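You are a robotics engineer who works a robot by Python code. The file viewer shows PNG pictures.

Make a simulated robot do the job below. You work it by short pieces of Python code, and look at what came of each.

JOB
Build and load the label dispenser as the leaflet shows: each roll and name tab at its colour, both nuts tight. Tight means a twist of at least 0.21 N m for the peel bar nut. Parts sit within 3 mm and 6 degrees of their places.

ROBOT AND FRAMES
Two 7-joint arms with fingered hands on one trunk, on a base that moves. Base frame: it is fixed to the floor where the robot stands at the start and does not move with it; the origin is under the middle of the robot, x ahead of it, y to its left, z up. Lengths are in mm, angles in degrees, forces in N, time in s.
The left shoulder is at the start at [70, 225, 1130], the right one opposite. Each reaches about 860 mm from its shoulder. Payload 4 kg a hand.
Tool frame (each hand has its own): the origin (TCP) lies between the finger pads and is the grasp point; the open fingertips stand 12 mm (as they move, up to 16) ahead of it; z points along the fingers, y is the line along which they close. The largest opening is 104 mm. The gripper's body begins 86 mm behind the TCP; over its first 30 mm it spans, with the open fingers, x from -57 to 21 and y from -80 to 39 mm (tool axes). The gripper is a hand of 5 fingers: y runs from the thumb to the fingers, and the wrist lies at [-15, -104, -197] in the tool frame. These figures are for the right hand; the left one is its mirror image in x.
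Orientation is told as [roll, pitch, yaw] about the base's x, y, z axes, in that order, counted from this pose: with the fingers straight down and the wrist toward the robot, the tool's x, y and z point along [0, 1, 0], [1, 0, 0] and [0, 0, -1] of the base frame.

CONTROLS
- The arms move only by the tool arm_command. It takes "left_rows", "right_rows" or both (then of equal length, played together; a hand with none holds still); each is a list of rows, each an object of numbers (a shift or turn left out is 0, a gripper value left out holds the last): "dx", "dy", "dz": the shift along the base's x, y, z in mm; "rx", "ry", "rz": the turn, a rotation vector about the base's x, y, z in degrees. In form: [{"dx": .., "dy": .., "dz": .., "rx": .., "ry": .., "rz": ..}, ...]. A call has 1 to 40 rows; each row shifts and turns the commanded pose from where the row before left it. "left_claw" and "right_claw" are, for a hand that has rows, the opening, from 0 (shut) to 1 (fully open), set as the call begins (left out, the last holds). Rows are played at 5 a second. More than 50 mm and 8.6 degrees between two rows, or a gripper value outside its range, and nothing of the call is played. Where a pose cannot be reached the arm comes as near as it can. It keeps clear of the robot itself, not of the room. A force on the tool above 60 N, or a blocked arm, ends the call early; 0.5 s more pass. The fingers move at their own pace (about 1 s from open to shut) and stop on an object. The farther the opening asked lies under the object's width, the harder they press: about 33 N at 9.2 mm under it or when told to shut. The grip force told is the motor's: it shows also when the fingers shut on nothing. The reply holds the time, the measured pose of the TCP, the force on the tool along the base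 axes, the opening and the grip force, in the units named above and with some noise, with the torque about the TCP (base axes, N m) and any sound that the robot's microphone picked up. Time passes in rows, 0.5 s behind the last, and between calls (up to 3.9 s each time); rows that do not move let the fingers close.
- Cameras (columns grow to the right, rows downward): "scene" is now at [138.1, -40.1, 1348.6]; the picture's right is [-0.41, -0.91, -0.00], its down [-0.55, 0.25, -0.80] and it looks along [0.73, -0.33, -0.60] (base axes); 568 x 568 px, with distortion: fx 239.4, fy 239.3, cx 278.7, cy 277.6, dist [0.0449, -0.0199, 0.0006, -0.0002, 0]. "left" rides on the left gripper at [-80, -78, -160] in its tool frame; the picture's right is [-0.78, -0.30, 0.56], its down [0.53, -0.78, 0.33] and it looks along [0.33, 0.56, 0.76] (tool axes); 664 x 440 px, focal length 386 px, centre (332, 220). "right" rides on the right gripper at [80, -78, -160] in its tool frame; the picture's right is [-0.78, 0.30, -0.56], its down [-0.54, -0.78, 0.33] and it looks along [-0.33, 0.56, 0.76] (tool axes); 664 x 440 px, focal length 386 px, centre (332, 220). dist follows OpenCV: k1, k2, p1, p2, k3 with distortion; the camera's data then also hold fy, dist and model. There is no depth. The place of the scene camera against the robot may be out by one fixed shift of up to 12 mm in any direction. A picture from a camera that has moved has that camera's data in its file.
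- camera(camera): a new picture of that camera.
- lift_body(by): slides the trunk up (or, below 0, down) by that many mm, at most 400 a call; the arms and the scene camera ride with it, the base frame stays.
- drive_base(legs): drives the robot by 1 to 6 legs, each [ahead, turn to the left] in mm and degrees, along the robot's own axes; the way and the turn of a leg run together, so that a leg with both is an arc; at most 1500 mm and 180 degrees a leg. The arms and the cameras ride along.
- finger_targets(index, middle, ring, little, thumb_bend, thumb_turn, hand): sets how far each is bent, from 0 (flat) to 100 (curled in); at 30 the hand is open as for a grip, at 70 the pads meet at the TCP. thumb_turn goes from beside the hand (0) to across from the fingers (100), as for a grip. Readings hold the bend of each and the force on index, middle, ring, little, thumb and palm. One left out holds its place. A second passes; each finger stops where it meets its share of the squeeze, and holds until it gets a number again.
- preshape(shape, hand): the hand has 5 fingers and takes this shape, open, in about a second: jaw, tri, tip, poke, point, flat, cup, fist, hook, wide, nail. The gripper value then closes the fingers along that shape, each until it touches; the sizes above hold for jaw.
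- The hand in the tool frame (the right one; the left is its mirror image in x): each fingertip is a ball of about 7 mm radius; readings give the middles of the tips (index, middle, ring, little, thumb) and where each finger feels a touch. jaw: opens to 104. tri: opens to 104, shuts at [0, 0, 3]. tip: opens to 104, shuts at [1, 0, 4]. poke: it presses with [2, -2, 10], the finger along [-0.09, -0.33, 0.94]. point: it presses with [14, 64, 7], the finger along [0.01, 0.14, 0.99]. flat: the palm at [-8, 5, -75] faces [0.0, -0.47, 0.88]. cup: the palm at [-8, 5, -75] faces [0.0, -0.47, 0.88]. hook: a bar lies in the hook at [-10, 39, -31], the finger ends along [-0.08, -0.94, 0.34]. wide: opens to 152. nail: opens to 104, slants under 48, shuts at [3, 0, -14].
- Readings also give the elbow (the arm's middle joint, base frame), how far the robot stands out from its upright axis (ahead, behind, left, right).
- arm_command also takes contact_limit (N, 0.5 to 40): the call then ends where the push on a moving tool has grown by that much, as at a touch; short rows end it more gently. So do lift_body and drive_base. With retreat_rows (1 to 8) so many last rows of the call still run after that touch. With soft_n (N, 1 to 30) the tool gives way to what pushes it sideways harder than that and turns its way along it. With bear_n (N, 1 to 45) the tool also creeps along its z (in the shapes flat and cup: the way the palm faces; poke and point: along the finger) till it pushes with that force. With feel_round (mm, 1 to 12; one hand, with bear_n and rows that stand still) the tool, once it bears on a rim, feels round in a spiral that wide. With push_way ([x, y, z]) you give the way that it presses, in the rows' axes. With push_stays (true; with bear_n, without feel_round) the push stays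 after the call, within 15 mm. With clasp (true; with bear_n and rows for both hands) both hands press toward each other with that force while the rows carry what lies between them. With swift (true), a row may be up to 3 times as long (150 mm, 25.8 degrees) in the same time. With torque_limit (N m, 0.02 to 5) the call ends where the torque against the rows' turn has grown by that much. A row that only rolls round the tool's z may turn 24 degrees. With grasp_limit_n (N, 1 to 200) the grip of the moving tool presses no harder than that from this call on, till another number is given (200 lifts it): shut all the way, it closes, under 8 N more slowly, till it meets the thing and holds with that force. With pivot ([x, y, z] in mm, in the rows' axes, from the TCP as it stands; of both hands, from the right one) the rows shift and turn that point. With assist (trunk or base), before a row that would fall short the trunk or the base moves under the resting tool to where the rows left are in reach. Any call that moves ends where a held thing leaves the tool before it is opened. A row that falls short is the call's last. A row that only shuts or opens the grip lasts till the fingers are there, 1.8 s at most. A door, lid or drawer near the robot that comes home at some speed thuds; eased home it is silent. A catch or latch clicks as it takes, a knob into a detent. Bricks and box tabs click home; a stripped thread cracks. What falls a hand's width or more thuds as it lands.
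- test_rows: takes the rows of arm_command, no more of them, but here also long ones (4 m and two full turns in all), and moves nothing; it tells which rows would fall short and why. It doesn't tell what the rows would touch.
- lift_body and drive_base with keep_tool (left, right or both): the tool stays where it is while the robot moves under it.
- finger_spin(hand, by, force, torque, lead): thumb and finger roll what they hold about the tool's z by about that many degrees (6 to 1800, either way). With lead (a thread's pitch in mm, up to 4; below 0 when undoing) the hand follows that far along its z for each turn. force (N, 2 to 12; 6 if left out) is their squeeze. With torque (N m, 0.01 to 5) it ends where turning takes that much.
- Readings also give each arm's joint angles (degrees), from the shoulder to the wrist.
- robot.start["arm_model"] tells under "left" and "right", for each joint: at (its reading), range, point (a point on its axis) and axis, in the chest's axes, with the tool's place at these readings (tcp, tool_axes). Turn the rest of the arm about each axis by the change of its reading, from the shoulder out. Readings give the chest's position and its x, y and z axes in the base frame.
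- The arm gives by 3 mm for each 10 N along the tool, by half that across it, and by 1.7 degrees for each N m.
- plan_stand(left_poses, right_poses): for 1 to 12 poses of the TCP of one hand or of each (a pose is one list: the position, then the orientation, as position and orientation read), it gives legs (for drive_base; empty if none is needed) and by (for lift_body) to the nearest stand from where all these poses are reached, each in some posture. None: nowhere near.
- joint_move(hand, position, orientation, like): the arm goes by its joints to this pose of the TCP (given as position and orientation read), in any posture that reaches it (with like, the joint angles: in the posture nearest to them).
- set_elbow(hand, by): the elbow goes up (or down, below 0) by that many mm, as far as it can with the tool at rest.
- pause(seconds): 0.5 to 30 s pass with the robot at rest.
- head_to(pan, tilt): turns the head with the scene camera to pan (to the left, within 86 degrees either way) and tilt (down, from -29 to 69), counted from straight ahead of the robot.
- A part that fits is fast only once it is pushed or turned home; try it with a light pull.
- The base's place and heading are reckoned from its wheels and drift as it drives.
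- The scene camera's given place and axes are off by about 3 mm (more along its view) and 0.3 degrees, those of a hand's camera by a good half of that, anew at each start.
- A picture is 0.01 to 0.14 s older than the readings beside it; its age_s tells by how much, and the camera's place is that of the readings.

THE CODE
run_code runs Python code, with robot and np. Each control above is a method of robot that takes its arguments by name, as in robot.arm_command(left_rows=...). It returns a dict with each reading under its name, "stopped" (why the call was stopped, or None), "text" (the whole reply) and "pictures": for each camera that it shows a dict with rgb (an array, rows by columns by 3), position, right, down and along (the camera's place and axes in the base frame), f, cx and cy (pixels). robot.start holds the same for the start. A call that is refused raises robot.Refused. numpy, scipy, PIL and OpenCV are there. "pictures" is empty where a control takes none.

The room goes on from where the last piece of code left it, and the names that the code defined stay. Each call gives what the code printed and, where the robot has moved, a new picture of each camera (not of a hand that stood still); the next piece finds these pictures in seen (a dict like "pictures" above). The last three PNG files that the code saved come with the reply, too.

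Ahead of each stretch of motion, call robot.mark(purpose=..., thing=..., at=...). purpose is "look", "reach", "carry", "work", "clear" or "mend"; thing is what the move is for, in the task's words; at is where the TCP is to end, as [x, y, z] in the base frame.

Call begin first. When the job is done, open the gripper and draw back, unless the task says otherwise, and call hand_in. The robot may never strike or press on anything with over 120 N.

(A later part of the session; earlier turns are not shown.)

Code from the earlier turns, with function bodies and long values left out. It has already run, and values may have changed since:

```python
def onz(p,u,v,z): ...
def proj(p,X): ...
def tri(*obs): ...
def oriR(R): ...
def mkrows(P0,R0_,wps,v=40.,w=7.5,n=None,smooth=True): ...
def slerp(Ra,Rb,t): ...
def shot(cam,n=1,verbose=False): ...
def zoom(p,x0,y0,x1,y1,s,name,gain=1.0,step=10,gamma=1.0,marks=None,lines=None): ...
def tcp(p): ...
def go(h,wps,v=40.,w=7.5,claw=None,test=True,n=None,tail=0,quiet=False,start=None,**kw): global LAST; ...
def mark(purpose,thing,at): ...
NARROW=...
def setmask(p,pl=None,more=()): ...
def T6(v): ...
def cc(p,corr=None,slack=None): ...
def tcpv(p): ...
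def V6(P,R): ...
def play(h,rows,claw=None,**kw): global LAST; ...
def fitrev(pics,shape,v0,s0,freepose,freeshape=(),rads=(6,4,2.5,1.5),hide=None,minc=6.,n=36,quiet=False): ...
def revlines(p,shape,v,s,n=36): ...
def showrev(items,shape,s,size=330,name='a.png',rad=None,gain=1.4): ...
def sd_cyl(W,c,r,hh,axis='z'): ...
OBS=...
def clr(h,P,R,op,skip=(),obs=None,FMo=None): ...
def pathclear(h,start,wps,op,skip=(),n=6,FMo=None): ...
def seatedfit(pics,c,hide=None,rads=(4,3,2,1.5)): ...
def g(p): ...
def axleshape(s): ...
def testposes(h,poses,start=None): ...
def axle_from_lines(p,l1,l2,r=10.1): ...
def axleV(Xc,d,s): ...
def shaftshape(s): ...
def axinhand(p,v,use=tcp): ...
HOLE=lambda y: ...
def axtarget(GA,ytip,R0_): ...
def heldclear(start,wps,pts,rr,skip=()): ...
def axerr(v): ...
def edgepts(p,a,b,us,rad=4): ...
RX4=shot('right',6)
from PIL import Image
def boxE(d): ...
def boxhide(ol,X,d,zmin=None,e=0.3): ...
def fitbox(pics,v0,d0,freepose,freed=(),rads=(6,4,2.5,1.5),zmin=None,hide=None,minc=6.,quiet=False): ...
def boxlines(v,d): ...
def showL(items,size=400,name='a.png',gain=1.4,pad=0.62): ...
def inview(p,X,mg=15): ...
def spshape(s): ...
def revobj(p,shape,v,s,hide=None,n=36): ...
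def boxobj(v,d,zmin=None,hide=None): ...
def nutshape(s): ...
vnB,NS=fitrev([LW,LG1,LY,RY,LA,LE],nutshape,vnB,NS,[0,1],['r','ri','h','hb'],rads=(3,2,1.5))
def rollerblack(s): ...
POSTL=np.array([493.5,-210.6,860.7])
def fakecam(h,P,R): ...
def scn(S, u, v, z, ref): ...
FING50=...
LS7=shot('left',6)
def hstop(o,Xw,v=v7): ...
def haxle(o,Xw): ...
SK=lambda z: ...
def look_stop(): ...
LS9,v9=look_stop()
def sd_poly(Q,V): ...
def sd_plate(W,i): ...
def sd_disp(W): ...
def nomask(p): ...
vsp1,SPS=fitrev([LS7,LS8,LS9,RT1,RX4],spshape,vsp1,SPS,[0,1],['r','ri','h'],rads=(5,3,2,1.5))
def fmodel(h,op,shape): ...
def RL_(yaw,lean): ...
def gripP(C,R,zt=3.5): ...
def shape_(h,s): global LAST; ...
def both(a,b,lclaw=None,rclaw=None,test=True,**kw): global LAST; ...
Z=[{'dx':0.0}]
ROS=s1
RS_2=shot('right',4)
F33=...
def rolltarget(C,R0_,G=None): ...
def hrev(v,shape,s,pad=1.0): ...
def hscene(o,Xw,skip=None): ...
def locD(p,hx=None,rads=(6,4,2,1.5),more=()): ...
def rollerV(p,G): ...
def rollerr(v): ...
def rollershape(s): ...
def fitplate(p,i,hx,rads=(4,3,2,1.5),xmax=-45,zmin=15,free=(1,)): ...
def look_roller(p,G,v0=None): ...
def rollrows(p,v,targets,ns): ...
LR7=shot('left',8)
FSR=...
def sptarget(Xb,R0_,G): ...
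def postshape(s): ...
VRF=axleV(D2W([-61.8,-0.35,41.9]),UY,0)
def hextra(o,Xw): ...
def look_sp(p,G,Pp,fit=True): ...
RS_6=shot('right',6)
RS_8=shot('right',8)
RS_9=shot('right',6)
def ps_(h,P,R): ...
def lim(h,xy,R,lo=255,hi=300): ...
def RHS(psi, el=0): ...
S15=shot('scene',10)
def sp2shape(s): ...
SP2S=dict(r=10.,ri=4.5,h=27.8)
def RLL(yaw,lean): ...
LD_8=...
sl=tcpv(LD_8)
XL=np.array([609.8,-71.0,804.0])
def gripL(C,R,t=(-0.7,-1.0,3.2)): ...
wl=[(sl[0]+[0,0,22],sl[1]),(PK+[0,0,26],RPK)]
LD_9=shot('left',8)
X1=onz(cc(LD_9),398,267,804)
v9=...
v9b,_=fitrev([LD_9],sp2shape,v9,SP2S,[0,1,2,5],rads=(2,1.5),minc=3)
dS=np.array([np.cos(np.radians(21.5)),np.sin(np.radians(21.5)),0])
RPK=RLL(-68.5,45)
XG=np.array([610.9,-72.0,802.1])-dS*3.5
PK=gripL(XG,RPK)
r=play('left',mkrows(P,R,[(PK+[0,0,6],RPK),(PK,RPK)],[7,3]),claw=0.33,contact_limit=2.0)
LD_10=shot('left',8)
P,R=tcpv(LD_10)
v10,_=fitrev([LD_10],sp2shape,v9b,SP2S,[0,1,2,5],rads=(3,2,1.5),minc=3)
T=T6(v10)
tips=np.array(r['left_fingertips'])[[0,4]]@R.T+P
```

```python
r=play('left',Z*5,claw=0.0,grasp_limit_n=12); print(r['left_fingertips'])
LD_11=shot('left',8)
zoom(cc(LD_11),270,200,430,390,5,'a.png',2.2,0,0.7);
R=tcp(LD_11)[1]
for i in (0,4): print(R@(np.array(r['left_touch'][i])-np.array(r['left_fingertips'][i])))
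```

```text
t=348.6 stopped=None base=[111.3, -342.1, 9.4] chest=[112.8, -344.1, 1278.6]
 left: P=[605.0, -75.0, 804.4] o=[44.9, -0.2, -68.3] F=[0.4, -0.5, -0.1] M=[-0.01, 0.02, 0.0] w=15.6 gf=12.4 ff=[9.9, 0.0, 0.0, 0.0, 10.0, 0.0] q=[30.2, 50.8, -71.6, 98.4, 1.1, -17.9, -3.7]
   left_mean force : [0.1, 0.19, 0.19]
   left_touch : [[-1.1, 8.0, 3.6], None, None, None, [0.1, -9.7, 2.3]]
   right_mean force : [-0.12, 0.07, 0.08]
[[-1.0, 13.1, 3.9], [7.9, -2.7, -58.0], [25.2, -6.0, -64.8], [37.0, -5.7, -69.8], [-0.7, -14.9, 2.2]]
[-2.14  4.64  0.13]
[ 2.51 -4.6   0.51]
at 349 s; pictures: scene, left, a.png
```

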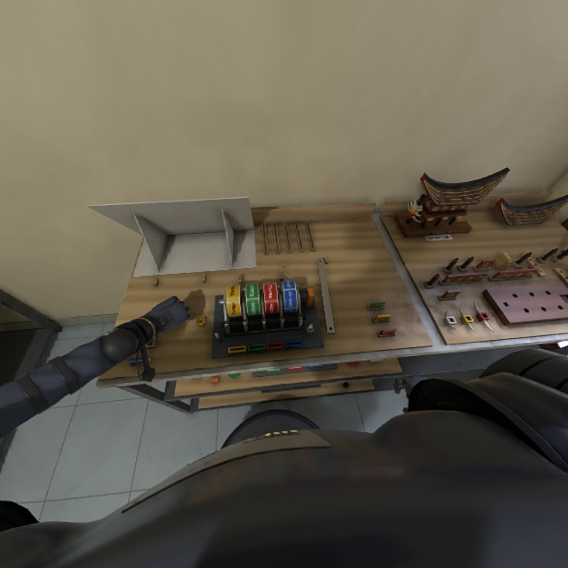

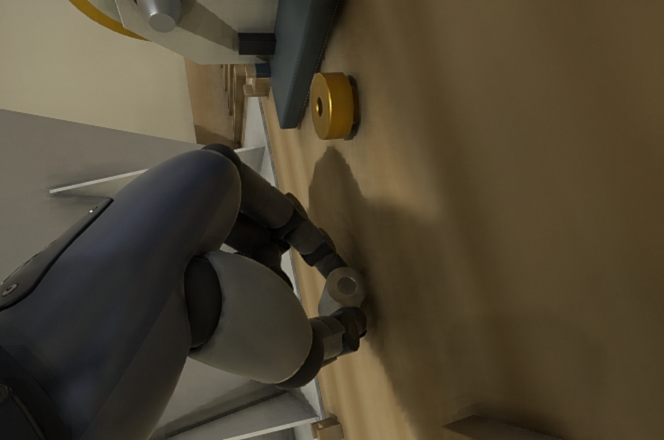

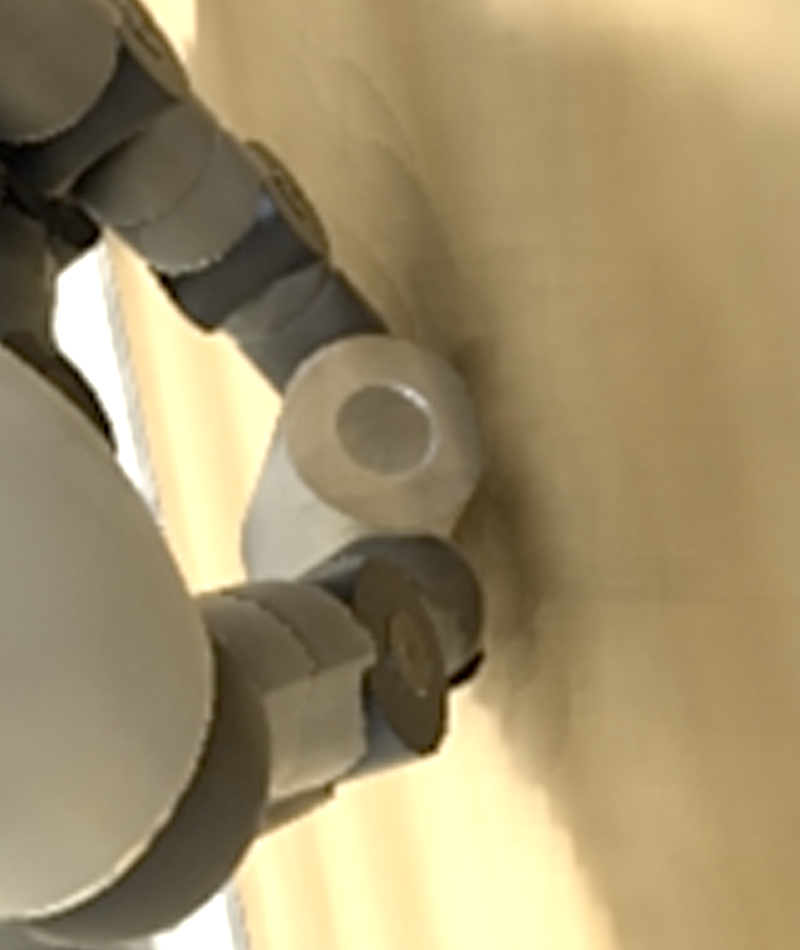

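```python
OBS.pop('sp',None)
FSL=[np.array([[235,160],[290,185],[348,262],[330,268],[326,280],[298,280],[270,290],[235,250]]),np.array([[305,315],[330,312],[345,304],[366,310],[370,340],[345,355],[300,390]])]
setmask(LD_11,NARROW,FSL); LD_11['slack']=LD_10['slack'].copy(); P,R=tcpv(LD_11)
v11,_=fitrev([LD_11],sp2shape,v10,SP2S,[0,1,2,5],rads=(3,2,1.5),minc=3); T=T6(v11); up=-T[1][:,2]
GS3=[R.T@(T[0]-up*13.7-P),R.T@up]; print(GS3,GS3[0]+GS3[1]*17.5)
RPL=RLL(8,-45); sl=(P,R)
wl=[(P+[0,0,18],R),(np.array([575,-95,860.]),slerp(R,RPL,0.35)),(np.array([515,-165,892.]),slerp(R,RPL,0.8)),sptarget([POSTL[0],POSTL[1]+6,874],RPL,GS3),sptarget([POSTL[0],POSTL[1],868],RPL,GS3)]
FMs=np.vstack([fmodel('left',17,'tip'),[[*(GS3[0]+GS3[1]*s),10] for s in (8,18)]])
pc=pathclear('left',wl[0],wl[1:],17,FMo=FMs,n=12); print(pc,testposes('left',wl+[sptarget([POSTL[0],POSTL[1],807],RPL,GS3)]))
print(clr('left',*sptarget([POSTL[0],POSTL[1],807],RPL,GS3),17,FMo=fmodel('left',17,'tip')))
if pc[0]>4:
    mark('carry','spacer',sptarget([POSTL[0],POSTL[1],807],RPL,GS3)[0])
    r=go('left',wl,v=[7,25,25,18,5],w=8.0,start=sl)
    LD_12=shot('left',8)
```

```text
[610.61 -71.99 802.23   0.    90.    20.18] {} sd [1.09 0.17 0.36 0.6 ] [(66, 0.15)]
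[array([11.2 , -0.67, 15.53]), array([-0.71, -0.03, -0.71])] [-1.16 -1.11  3.15]
(5.0, 'postL', 38, 3, np.float64(1.0)) every row is in reach
(3.9, 'postL', 24)
t=352.8 stopped=None base=[111.3, -342.1, 9.4] chest=[113.0, -344.2, 1278.5]
 left: P=[493.0, -206.5, 885.5] o=[-45.2, 1.5, 8.3] F=[0.0, 0.0, -0.2] M=[0.01, -0.02, -0.02] w=15.1 gf=11.6 ff=[10.0, 0.0, 0.0, 0.1, 10.1, 0.0] q=[1.0, 46.9, -40.8, 121.8, 26.8, -33.5, 69.6]
  true [ 492.23 -207.5   885.37] [-45.17   1.36   8.3 ] err [-1.99 -0.07 -1.51]
   left_touch [[-0.8, 8.5, 3.6], None, None, None, [-0.4, -9.5, 3.1]]
at 353 s; pictures: scene, left
```

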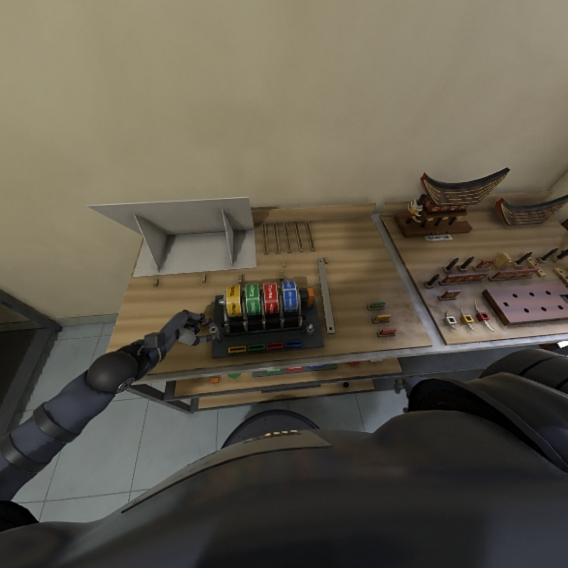

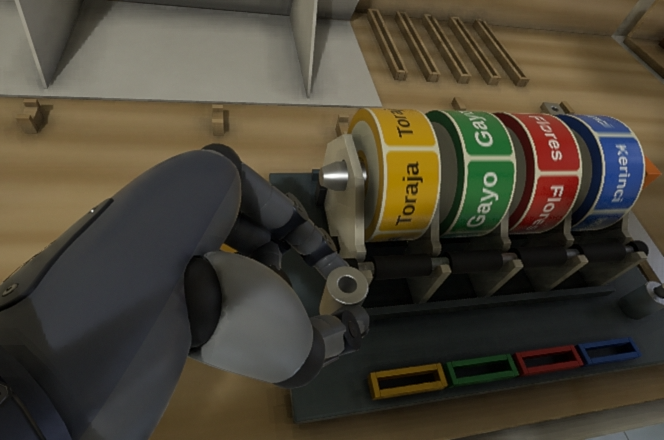

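```python
def look_sp(p,G,Pp,free=(0,1),polys=None,rads=(3,2,1.5)):
    setmask(p,NARROW,polys or FSR); p.setdefault('slack',np.zeros(6))
    def vv():
        P,R=tcpv(p); a=R@G[1]; x=np.cross([0,1.,0],a); x/=np.linalg.norm(x); return V6(P+R@G[0],np.array([x,np.cross(a,x),a]).T)
    hs=hrev(vv(),spshape,SPS,2)
    locD(p,lambda o,Xw:hs(o,Xw)|hextra(o,Xw),rads=(6,4,2,1.5),more=[revobj(p,rollerblack,VRF,ROS,hide=hscene)])
    v=vv(); T=T6(v); print('predicted bottom - post top',T[0]-Pp)
    v,_=fitrev([p],spshape,v,SPS,list(free),rads=rads,minc=3)
    T=T6(v); print('spacer bottom - post top',T[0]-Pp,'top',T[0]+T[1][:,2]*27.4-Pp,'tcp',tcpv(p)[0])
    c=cc(p); m=proj(c,T[0]+[0,0,0]); w=50; vp=np.r_[Pp[:2],806.9,0,0,0]
    Image.fromarray(np.hstack([zoom(c,m[0]-w,m[1]-w,m[0]+w+1,m[1]+w+1,800/(2*w),None,2.4,0,0.65,lines=L_)[:800,:800] for L_ in (None,revlines(p,spshape,v,SPS)+revlines(p,postshape,vp,{}))])).save('a.png')
    return v
vs12=look_sp(LD_12,GS3,POSTL,polys=FSL)
vs12=look_sp(LD_12,GS3,POSTL,free=(0,1,3,4),polys=FSL)
for c_ in ('yellow','green','red','blue'): seatedfit([LD_12],c_,hide=hextra)
```

```text
left n 982 med 0.23 slack [ 0.7   0.27  1.05 -0.07 -0.13 -0.05]
predicted bottom - post top [-1.81 -0.62  4.75]
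[ 492.26 -211.96  865.45   -0.13   -0.05    0.  ] {} sd [0.05 0.05] [(70, 0.23)]
spacer bottom - post top [-1.24 -1.36  4.75] top [-1.26 -1.29 32.15] tcp [ 492.37 -208.    884.33]
left n 982 med 0.23 slack [ 0.7   0.27  1.05 -0.07 -0.13 -0.05]
predicted bottom - post top [-1.81 -0.62  4.75]
[ 492.34 -212.32  865.45   -1.03   -0.15   -0.  ] {} sd [0.36 0.17 0.37 0.73] [(71, 0.14)]
spacer bottom - post top [-1.16 -1.72  4.75] top [-1.23 -1.23 32.15] tcp [ 492.37 -208.    884.33]
yellow y off -0.69
green y off -0.43
red y off 1.41
blue y off 0.4
at 353 s; pictures: a.png
```

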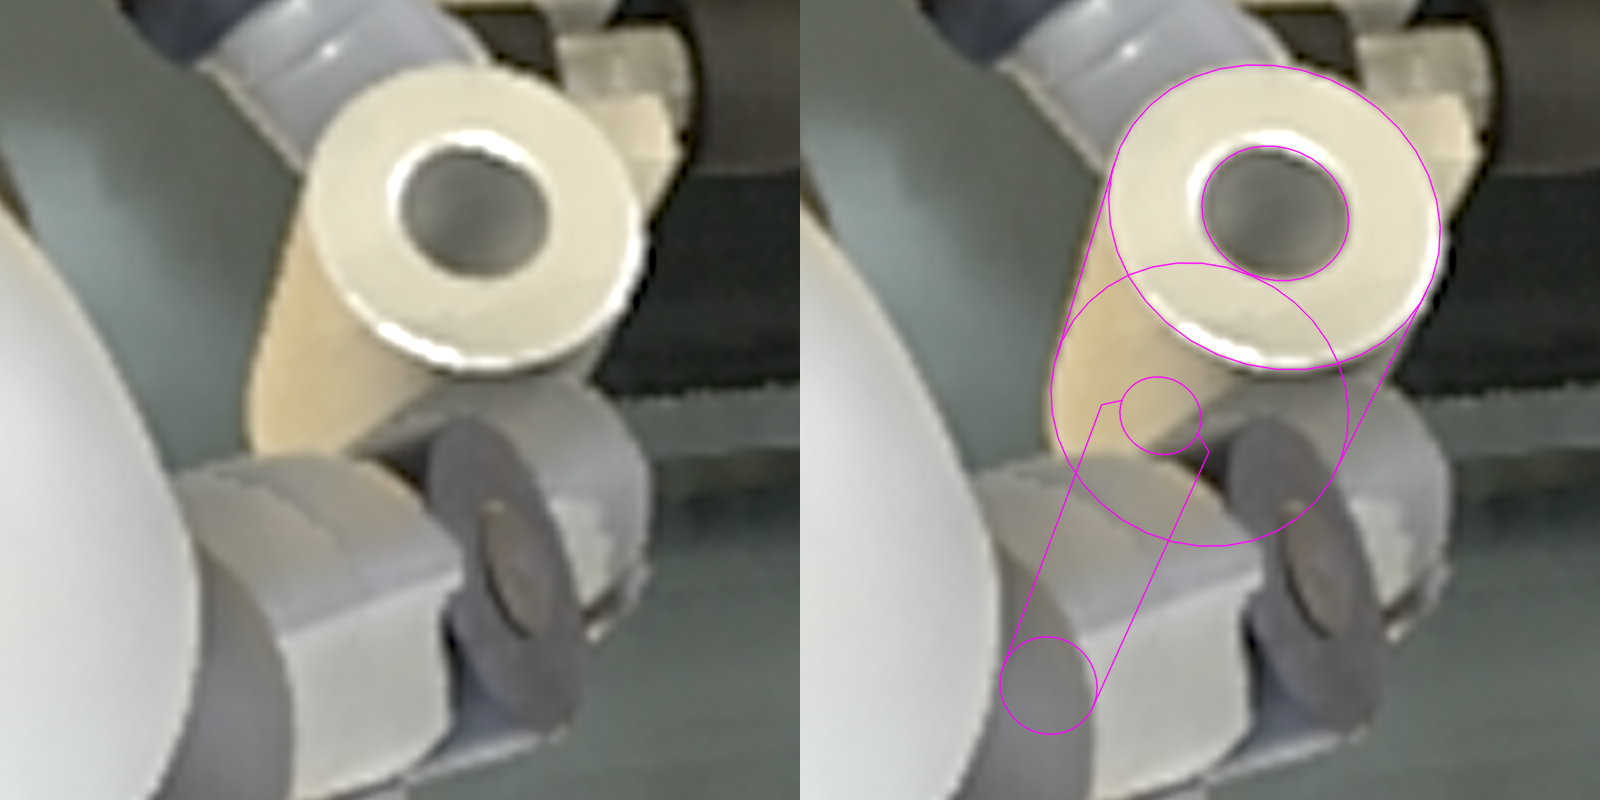

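```python
rows=[{'dx':0.65,'dy':0.65,'dz':-0.6,'rx':0.4}]*2+[{'dz':-2.}]*4+[{'dz':-5.}]*9+[{'dz':-1.6}]*5
r=play('left',rows,contact_limit=2.5)
LD_13=shot('left',6); LD_13['slack']=LD_12['slack'].copy(); P,R=tcpv(LD_12); T=T6(vs12); GS3=[R.T@(T[0]-P),R.T@T[1][:,2]]; vs13=look_sp(LD_13,GS3,POSTL,polys=FSL)
```

```text
t=355.5 stopped=stopped in row 11 (left hand): the force on the tool changed by as much as was asked; the commanded pose now lies on the row's line, as far along as the tool got base=[111.3, -342.1, 9.4] chest=[112.8, -344.2, 1278.5]
 left: P=[493.7, -205.4, 862.0] o=[-44.7, 1.2, 8.2] F=[1.5, -0.7, 0.0] M=[-0.01, 0.0, -0.01] w=14.9 gf=11.8 ff=[11.0, 0.0, 0.0, 0.1, 9.9, 0.0] q=[0.4, 45.6, -41.8, 118.0, 26.0, -30.7, 67.9]
   left_touch : [[-0.7, 8.8, 3.7], None, None, None, [-1.8, -9.2, 2.7]]
   stopped in row 11 (left hand) : the force on the tool changed by as much as was asked; the commanded pose now lies on the row's line, as far along as the tool got
left n 983 med 0.26 slack [ 0.96  1.83  0.89 -0.08 -0.09  0.03]
predicted bottom - post top [ -0.03  -0.69 -18.84]
[ 493.76 -211.46  841.86   -0.5    -0.25    0.  ] {} sd [0.05 0.05] [(72, 0.19)]
spacer bottom - post top [  0.26  -0.86 -18.84] top [ 0.15 -0.62  8.56] tcp [ 493.46 -207.13  860.78]
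at 355 s; pictures: scene, left, a.png
```

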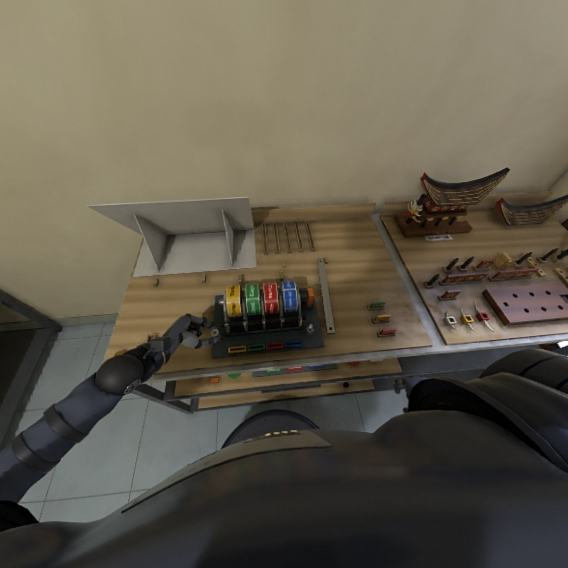

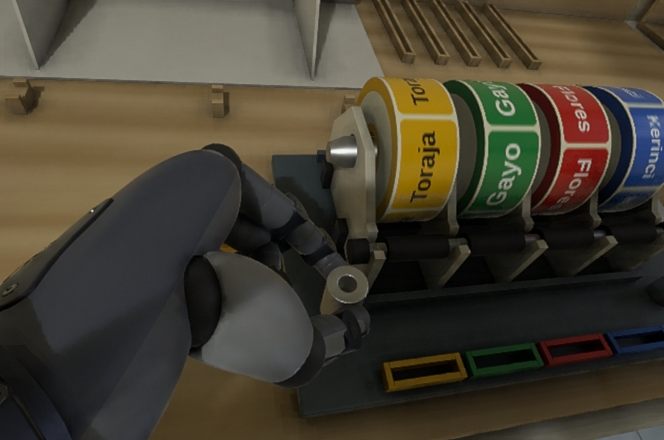

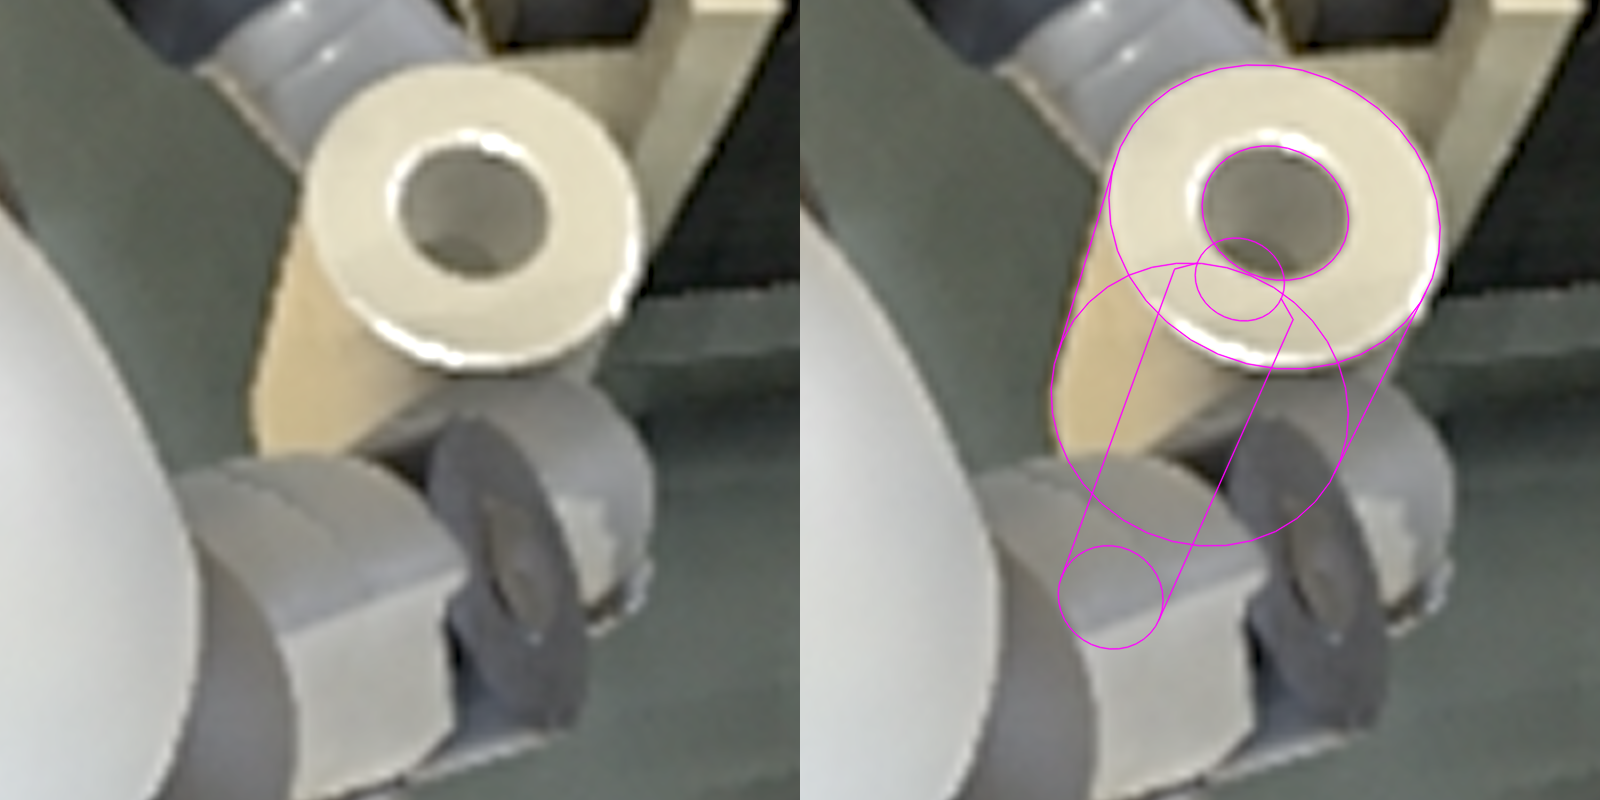

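```python
rows=[{'dx':0.5,'dy':0.3,'dz':-1.5},{'dz':-2.5}]+[{'dz':-5.}]*5+[{'dz':-1.8}]*6
r=play('left',rows,contact_limit=4)
LD_14=shot('left',6); LD_14['slack']=LD_13['slack'].copy(); vs14=look_sp(LD_14,GS3,POSTL,polys=FSL)
```

```text
t=356.6 stopped=stopped in row 3 (left hand): the force on the tool changed by as much as was asked; the commanded pose now lies on the row's line, as far along as the tool got base=[111.3, -342.1, 9.4] chest=[112.8, -344.3, 1278.5]
 left: P=[494.1, -205.4, 860.6] o=[-44.7, 1.3, 8.3] F=[0.7, -0.4, -0.6] M=[0.02, -0.02, 0.0] w=14.8 gf=12.0 ff=[10.9, 0.0, 0.0, 0.0, 9.8, 0.0] q=[0.4, 45.5, -41.8, 117.7, 26.1, -30.5, 67.7]
   left_touch : [[-1.2, 9.2, 3.7], None, None, None, [-2.0, -9.8, 3.2]]
   stopped in row 3 (left hand) : the force on the tool changed by as much as was asked; the commanded pose now lies on the row's line, as far along as the tool got
left n 975 med 0.25 slack [ 0.19  1.35  1.91 -0.04 -0.13  0.03]
predicted bottom - post top [  0.35  -0.13 -20.34]
[ 494.28 -211.04  840.36   -0.46   -0.16    0.  ] {} sd [0.05 0.05] [(69, 0.27)]
spacer bottom - post top [  0.78  -0.44 -20.34] top [ 0.7  -0.22  7.06] tcp [ 493.87 -206.59  859.28]
at 357 s; pictures: scene, a.png
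```

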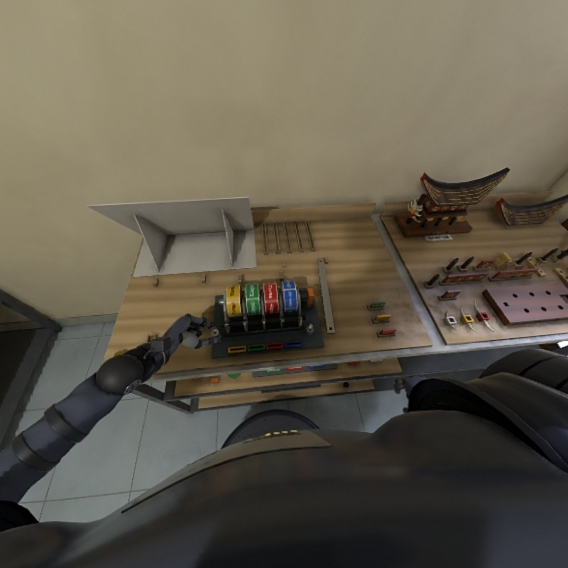

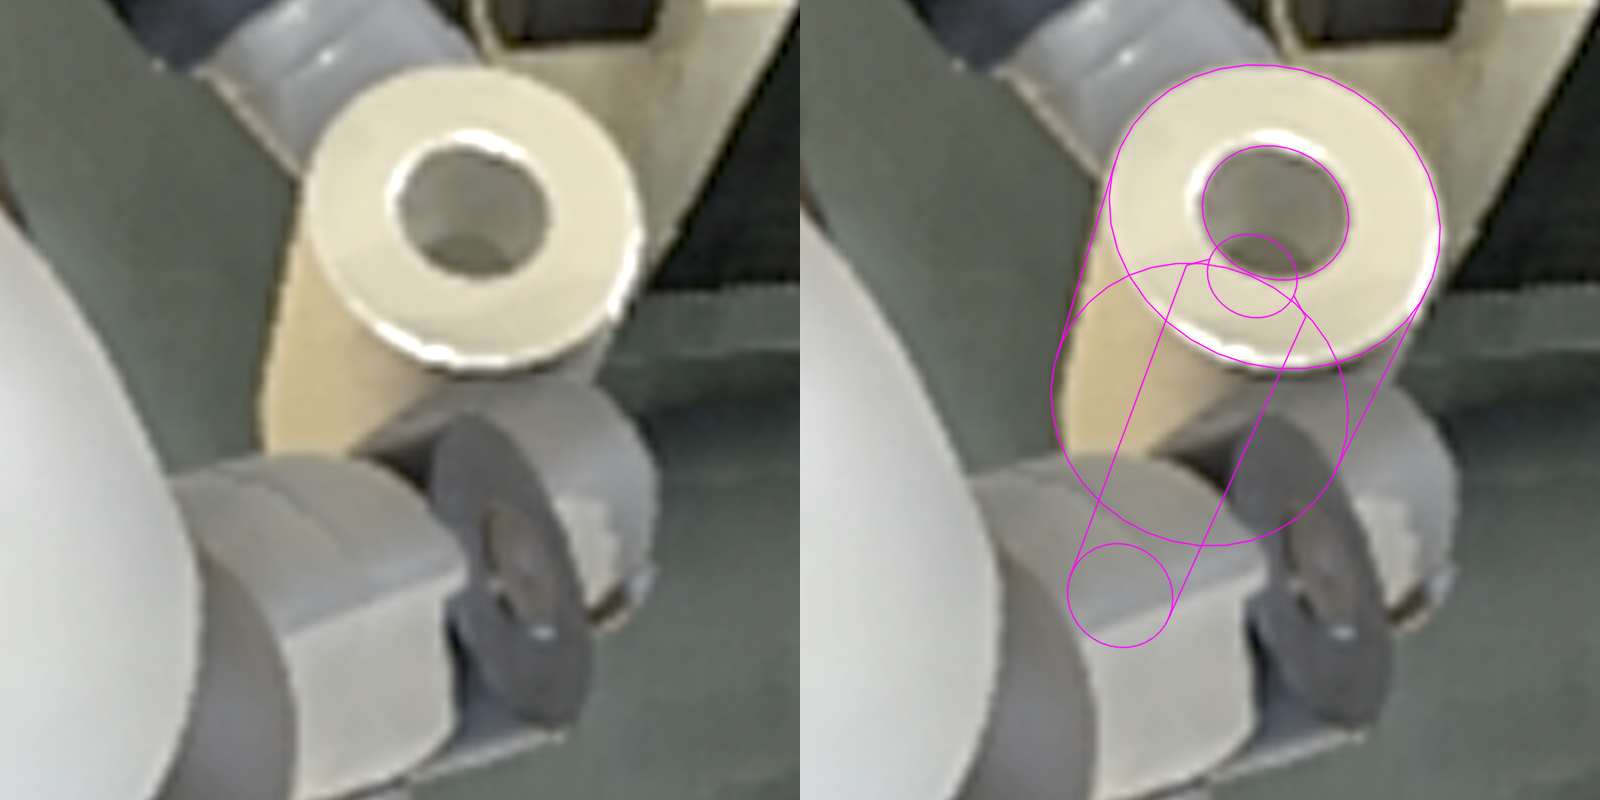

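```python
P,R=tcpv(LD_14)
vt,_=fitrev([LD_14],spshape,vs14+[0,-0.8,0,-2,0,0],SPS,[0,1,3,4],rads=(3,2,1.5),minc=3); T=T6(vt); print('bottom',T[0]-POSTL,'top',T[0]+T[1][:,2]*27.4-POSTL)
for p,v_ in ((LD_13,vs13),):
    v2_,_=fitrev([p],spshape,v_,SPS,[0,1,3,4],rads=(3,2,1.5),minc=3); T=T6(v2_); print('bottom',T[0]-POSTL,'top',T[0]+T[1][:,2]*27.4-POSTL)
# the post as seen in other registered pictures
for p in (RS_9,LR7,LD_10,RS_8):
    try:
        vp,_=fitrev([p],postshape,np.r_[POSTL[:2],806.9,0,0,0],{},[0,1],rads=(3,2,1.5),minc=3)
    except Exception as e: print(e)
c=cc(LD_14); vp=np.r_[POSTL[:2],806.9,0,0,0]
Image.fromarray(np.hstack([zoom(c,310,255,380,335,11,None,2.4,0,0.65,lines=L_) for L_ in (None,revlines(LD_14,spshape,vt,SPS)+revlines(LD_14,postshape,vp,{}))])).save('a.png')
S16=shot('scene',10); zoom(S16,200,315,235,350,24,'b.png',1.6,5,0.8);
```

```text
[ 494.02 -211.82  840.36   -2.21    0.39    0.  ] {} sd [0.35 0.15 0.33 0.73] [(74, 0.16)]
bottom [  0.52  -1.22 -20.34] top [ 0.71 -0.16  7.04]
[ 493.87 -211.79  841.86   -1.31   -0.42    0.  ] {} sd [0.36 0.17 0.37 0.74] [(73, 0.14)]
bottom [  0.37  -1.19 -18.84] top [ 0.17 -0.57  8.56]
[ 493.4  -210.94  806.9     0.      0.      0.  ] {} sd [0.06 0.08] [(66, 0.23)]
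[ 496.83 -206.87  806.9     0.      0.      0.  ] {} sd [3.   3.55] [(9, 0.08)]
[ 493.5 -210.6  806.9    0.     0.     0. ] {} sd [10. 10.] [(0, 0)]
[ 493.34 -211.17  806.9     0.      0.      0.  ] {} sd [0.09 0.13] [(39, 0.18)]
at 357 s; pictures: a.png, b.png
```

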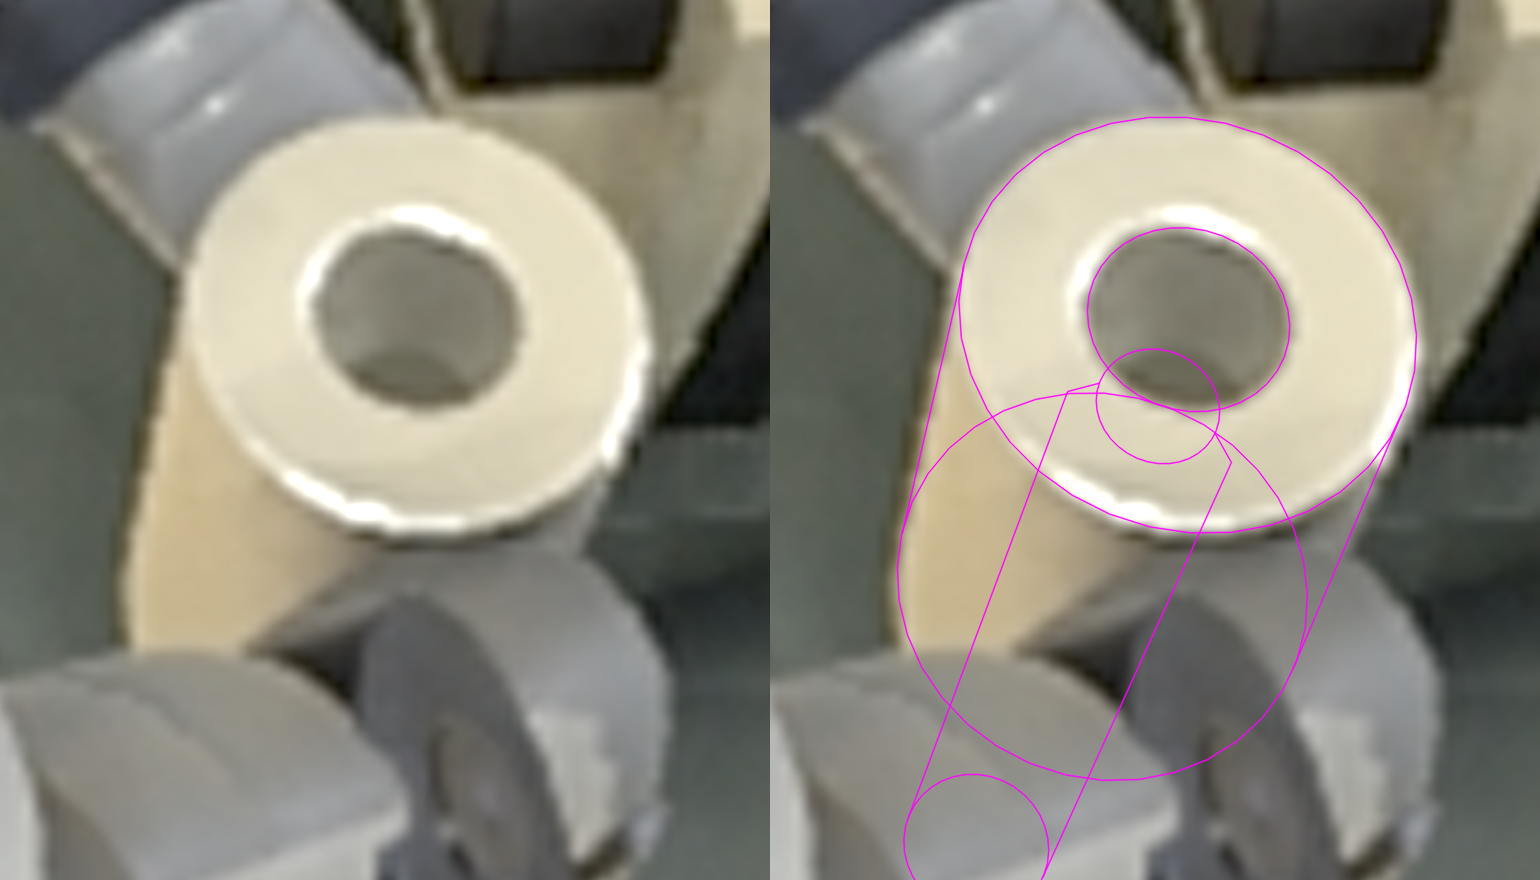

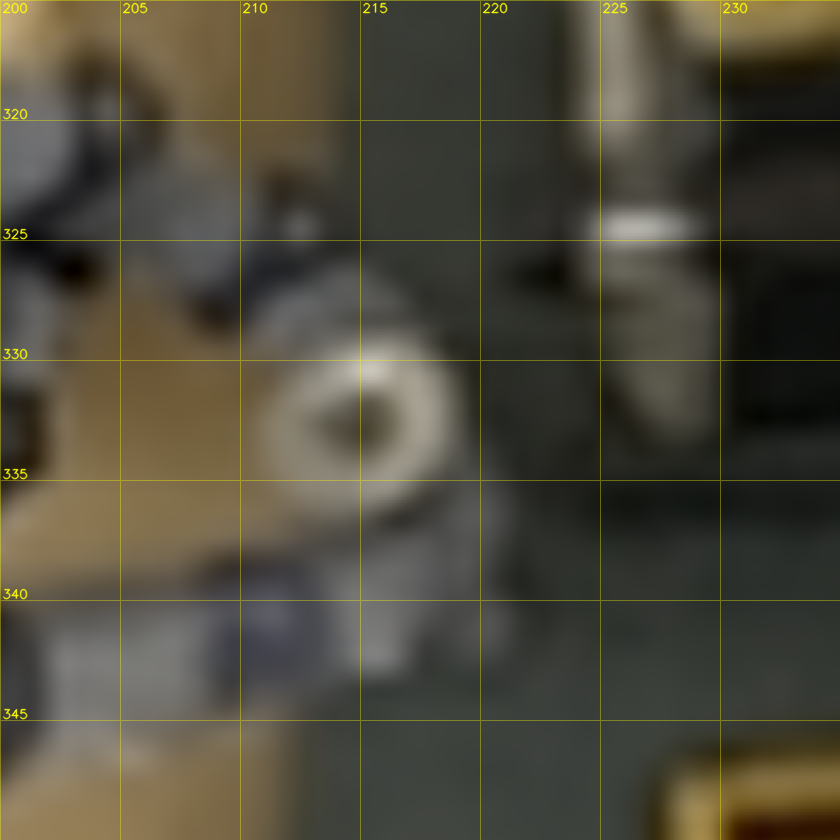

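```python
rows=[{'dz':0.8,'rx':1.1,'dy':0.05,'dx':0.1},{'rx':1.1,'dy':0.05,'dx':0.1},{'dz':-1.5},{'dz':-2.5}]+[{'dz':-5.}]*5+[{'dz':-1.8}]*6
r=play('left',rows,contact_limit=3)
LD_15=shot('left',6); LD_15['slack']=LD_14['slack'].copy(); P,R=tcpv(LD_14); T=T6(vt); GS3=[R.T@(T[0]-P),R.T@T[1][:,2]]; vs15=look_sp(LD_15,GS3,POSTL,polys=FSL)
```

```text
t=360.1 stopped=stopped in row 15 (left hand): the force on the tool changed by as much as was asked; the commanded pose now lies on the row's line, as far along as the tool got base=[111.3, -342.1, 9.4] chest=[112.8, -344.6, 1278.5]
 left: P=[494.1, -205.1, 825.9] o=[-42.4, 0.9, 8.4] F=[-0.4, -1.1, 0.8] M=[-0.03, 0.0, -0.01] w=14.4 gf=12.1 ff=[10.4, 0.0, 0.0, 0.1, 10.5, 0.0] q=[-0.2, 42.7, -43.0, 112.7, 23.2, -28.8, 65.7]
   left_touch : [[-1.3, 8.4, 3.4], None, None, None, [-0.7, -10.2, 2.5]]
   stopped in row 15 (left hand) : the force on the tool changed by as much as was asked; the commanded pose now lies on the row's line, as far along as the tool got
left n 866 med 0.27 slack [ 0.11  1.87  1.93 -0.06 -0.12  0.05]
predicted bottom - post top [  0.72  -0.45 -54.91]
[ 493.95 -211.15  805.79    0.1     0.39   -0.  ] {} sd [0.06 0.05] [(68, 0.21)]
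spacer bottom - post top [  0.45  -0.55 -54.91] top [  0.63  -0.6  -27.51] tcp [ 494.07 -206.59  824.9 ]
at 360 s; pictures: scene, left, a.png
```

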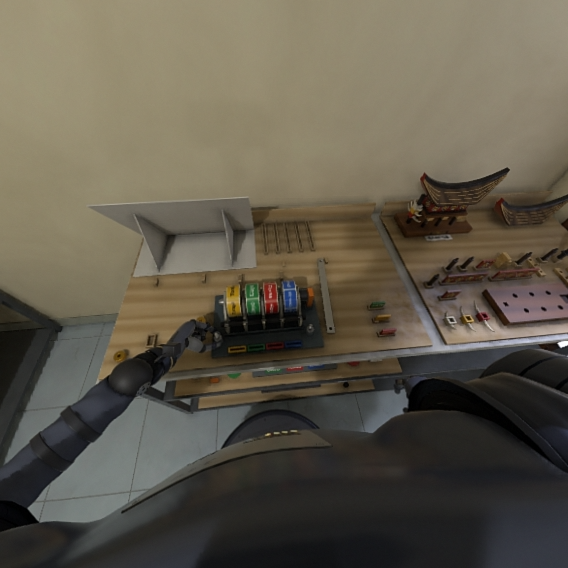

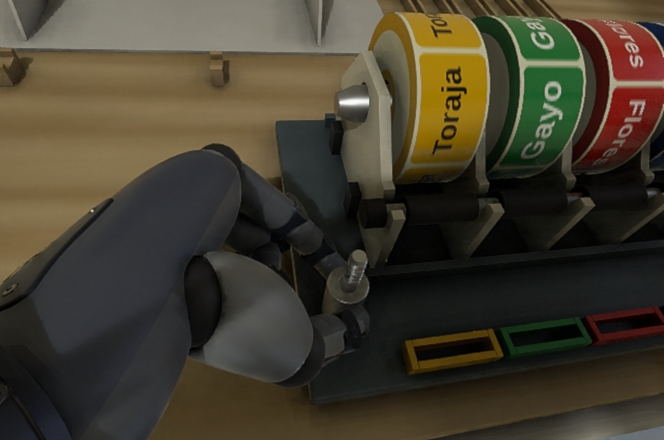

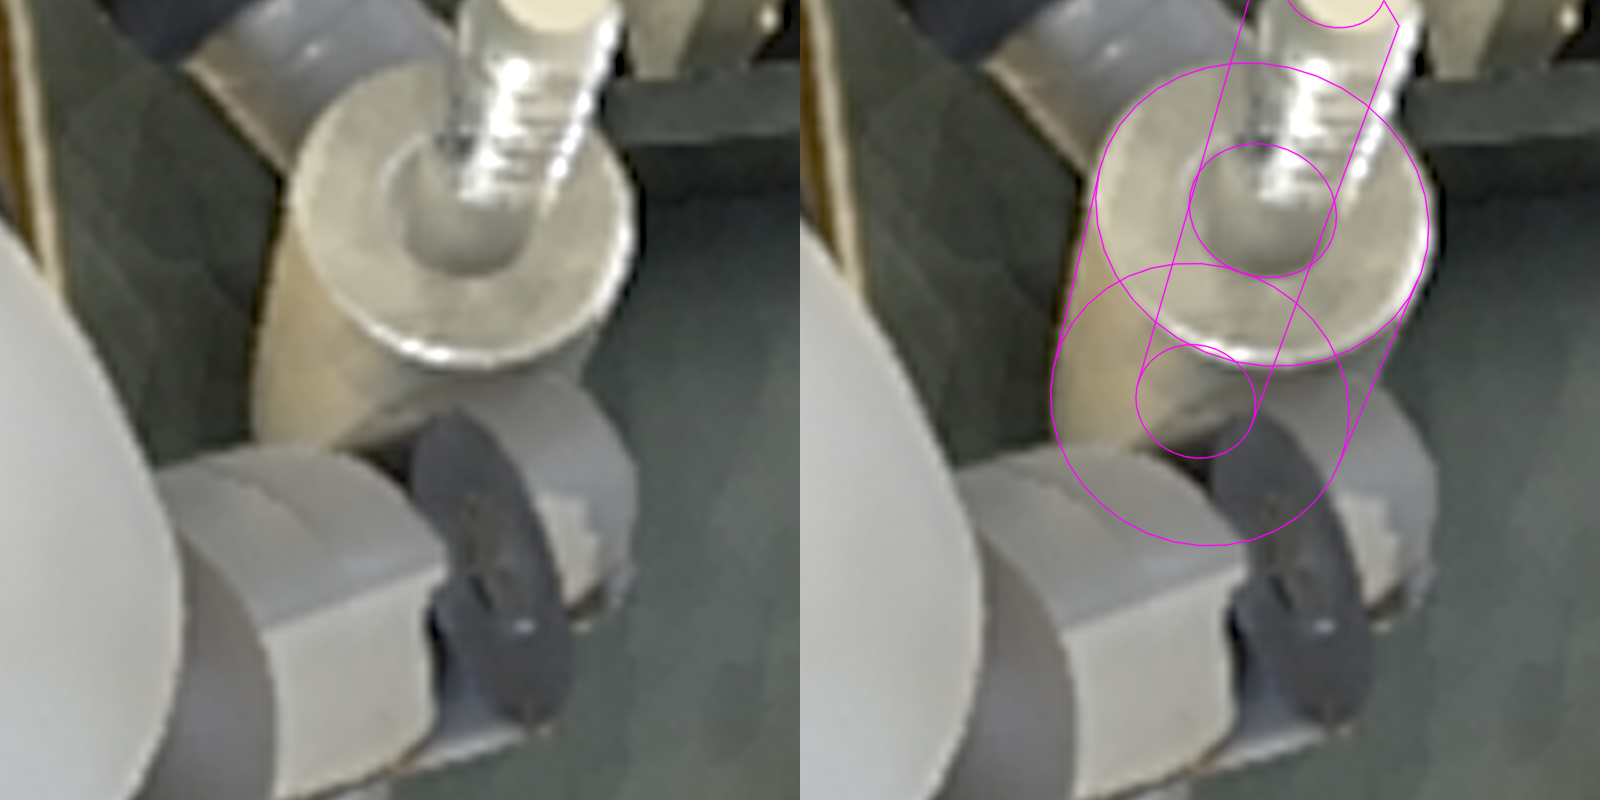

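```python
POSTL=np.array([493.5,-211.0,860.7]); POSTR=np.array([497.5,-468.1,860.7])
OBS['spL']=lambda W:sd_cyl(W,[POSTL[0],POSTL[1],820.7],10,13.8)
print(tri((cc(LS9),397.7,62.5),(cc(RS_2),163.3,115),(cc(RX4),246,37),(cc(LS7),408.5,95.5)))
print(tri((cc(LS9),586.5,419.5),(cc(RX4),15,433),(cc(LS7),578.7,424)))
ims=[zoom(cc(LS9),360,20,460,120,6,None,1.8,0,0.7),zoom(cc(RS_2),125,75,225,175,6,None,1.8,0,0.7),zoom(cc(RS_6),150,5,250,105,6,None,1.8,0,0.7)]
ims2=[zoom(cc(LS9),530,340,630,440,6,None,1.8,0,0.7),zoom(cc(RX4),0,340,100,440,6,None,1.8,0,0.7),zoom(S15,325,165,385,275,600/110,None,1.3,0,0.8)]
ims2[2]=np.pad(ims2[2],((0,600-ims2[2].shape[0]),(0,600-ims2[2].shape[1]),(0,0)))
Image.fromarray(np.vstack([np.hstack(ims),np.hstack(ims2)])).save('a.png')
```

```text
(array([ 762.52, -554.62,  800.93]), [0.3, 0.1, 0.5, 0.6])
(array([ 507.57, -537.21,  807.26]), [0.5, 0.6, 0.3])
at 360 s; pictures: a.png
```

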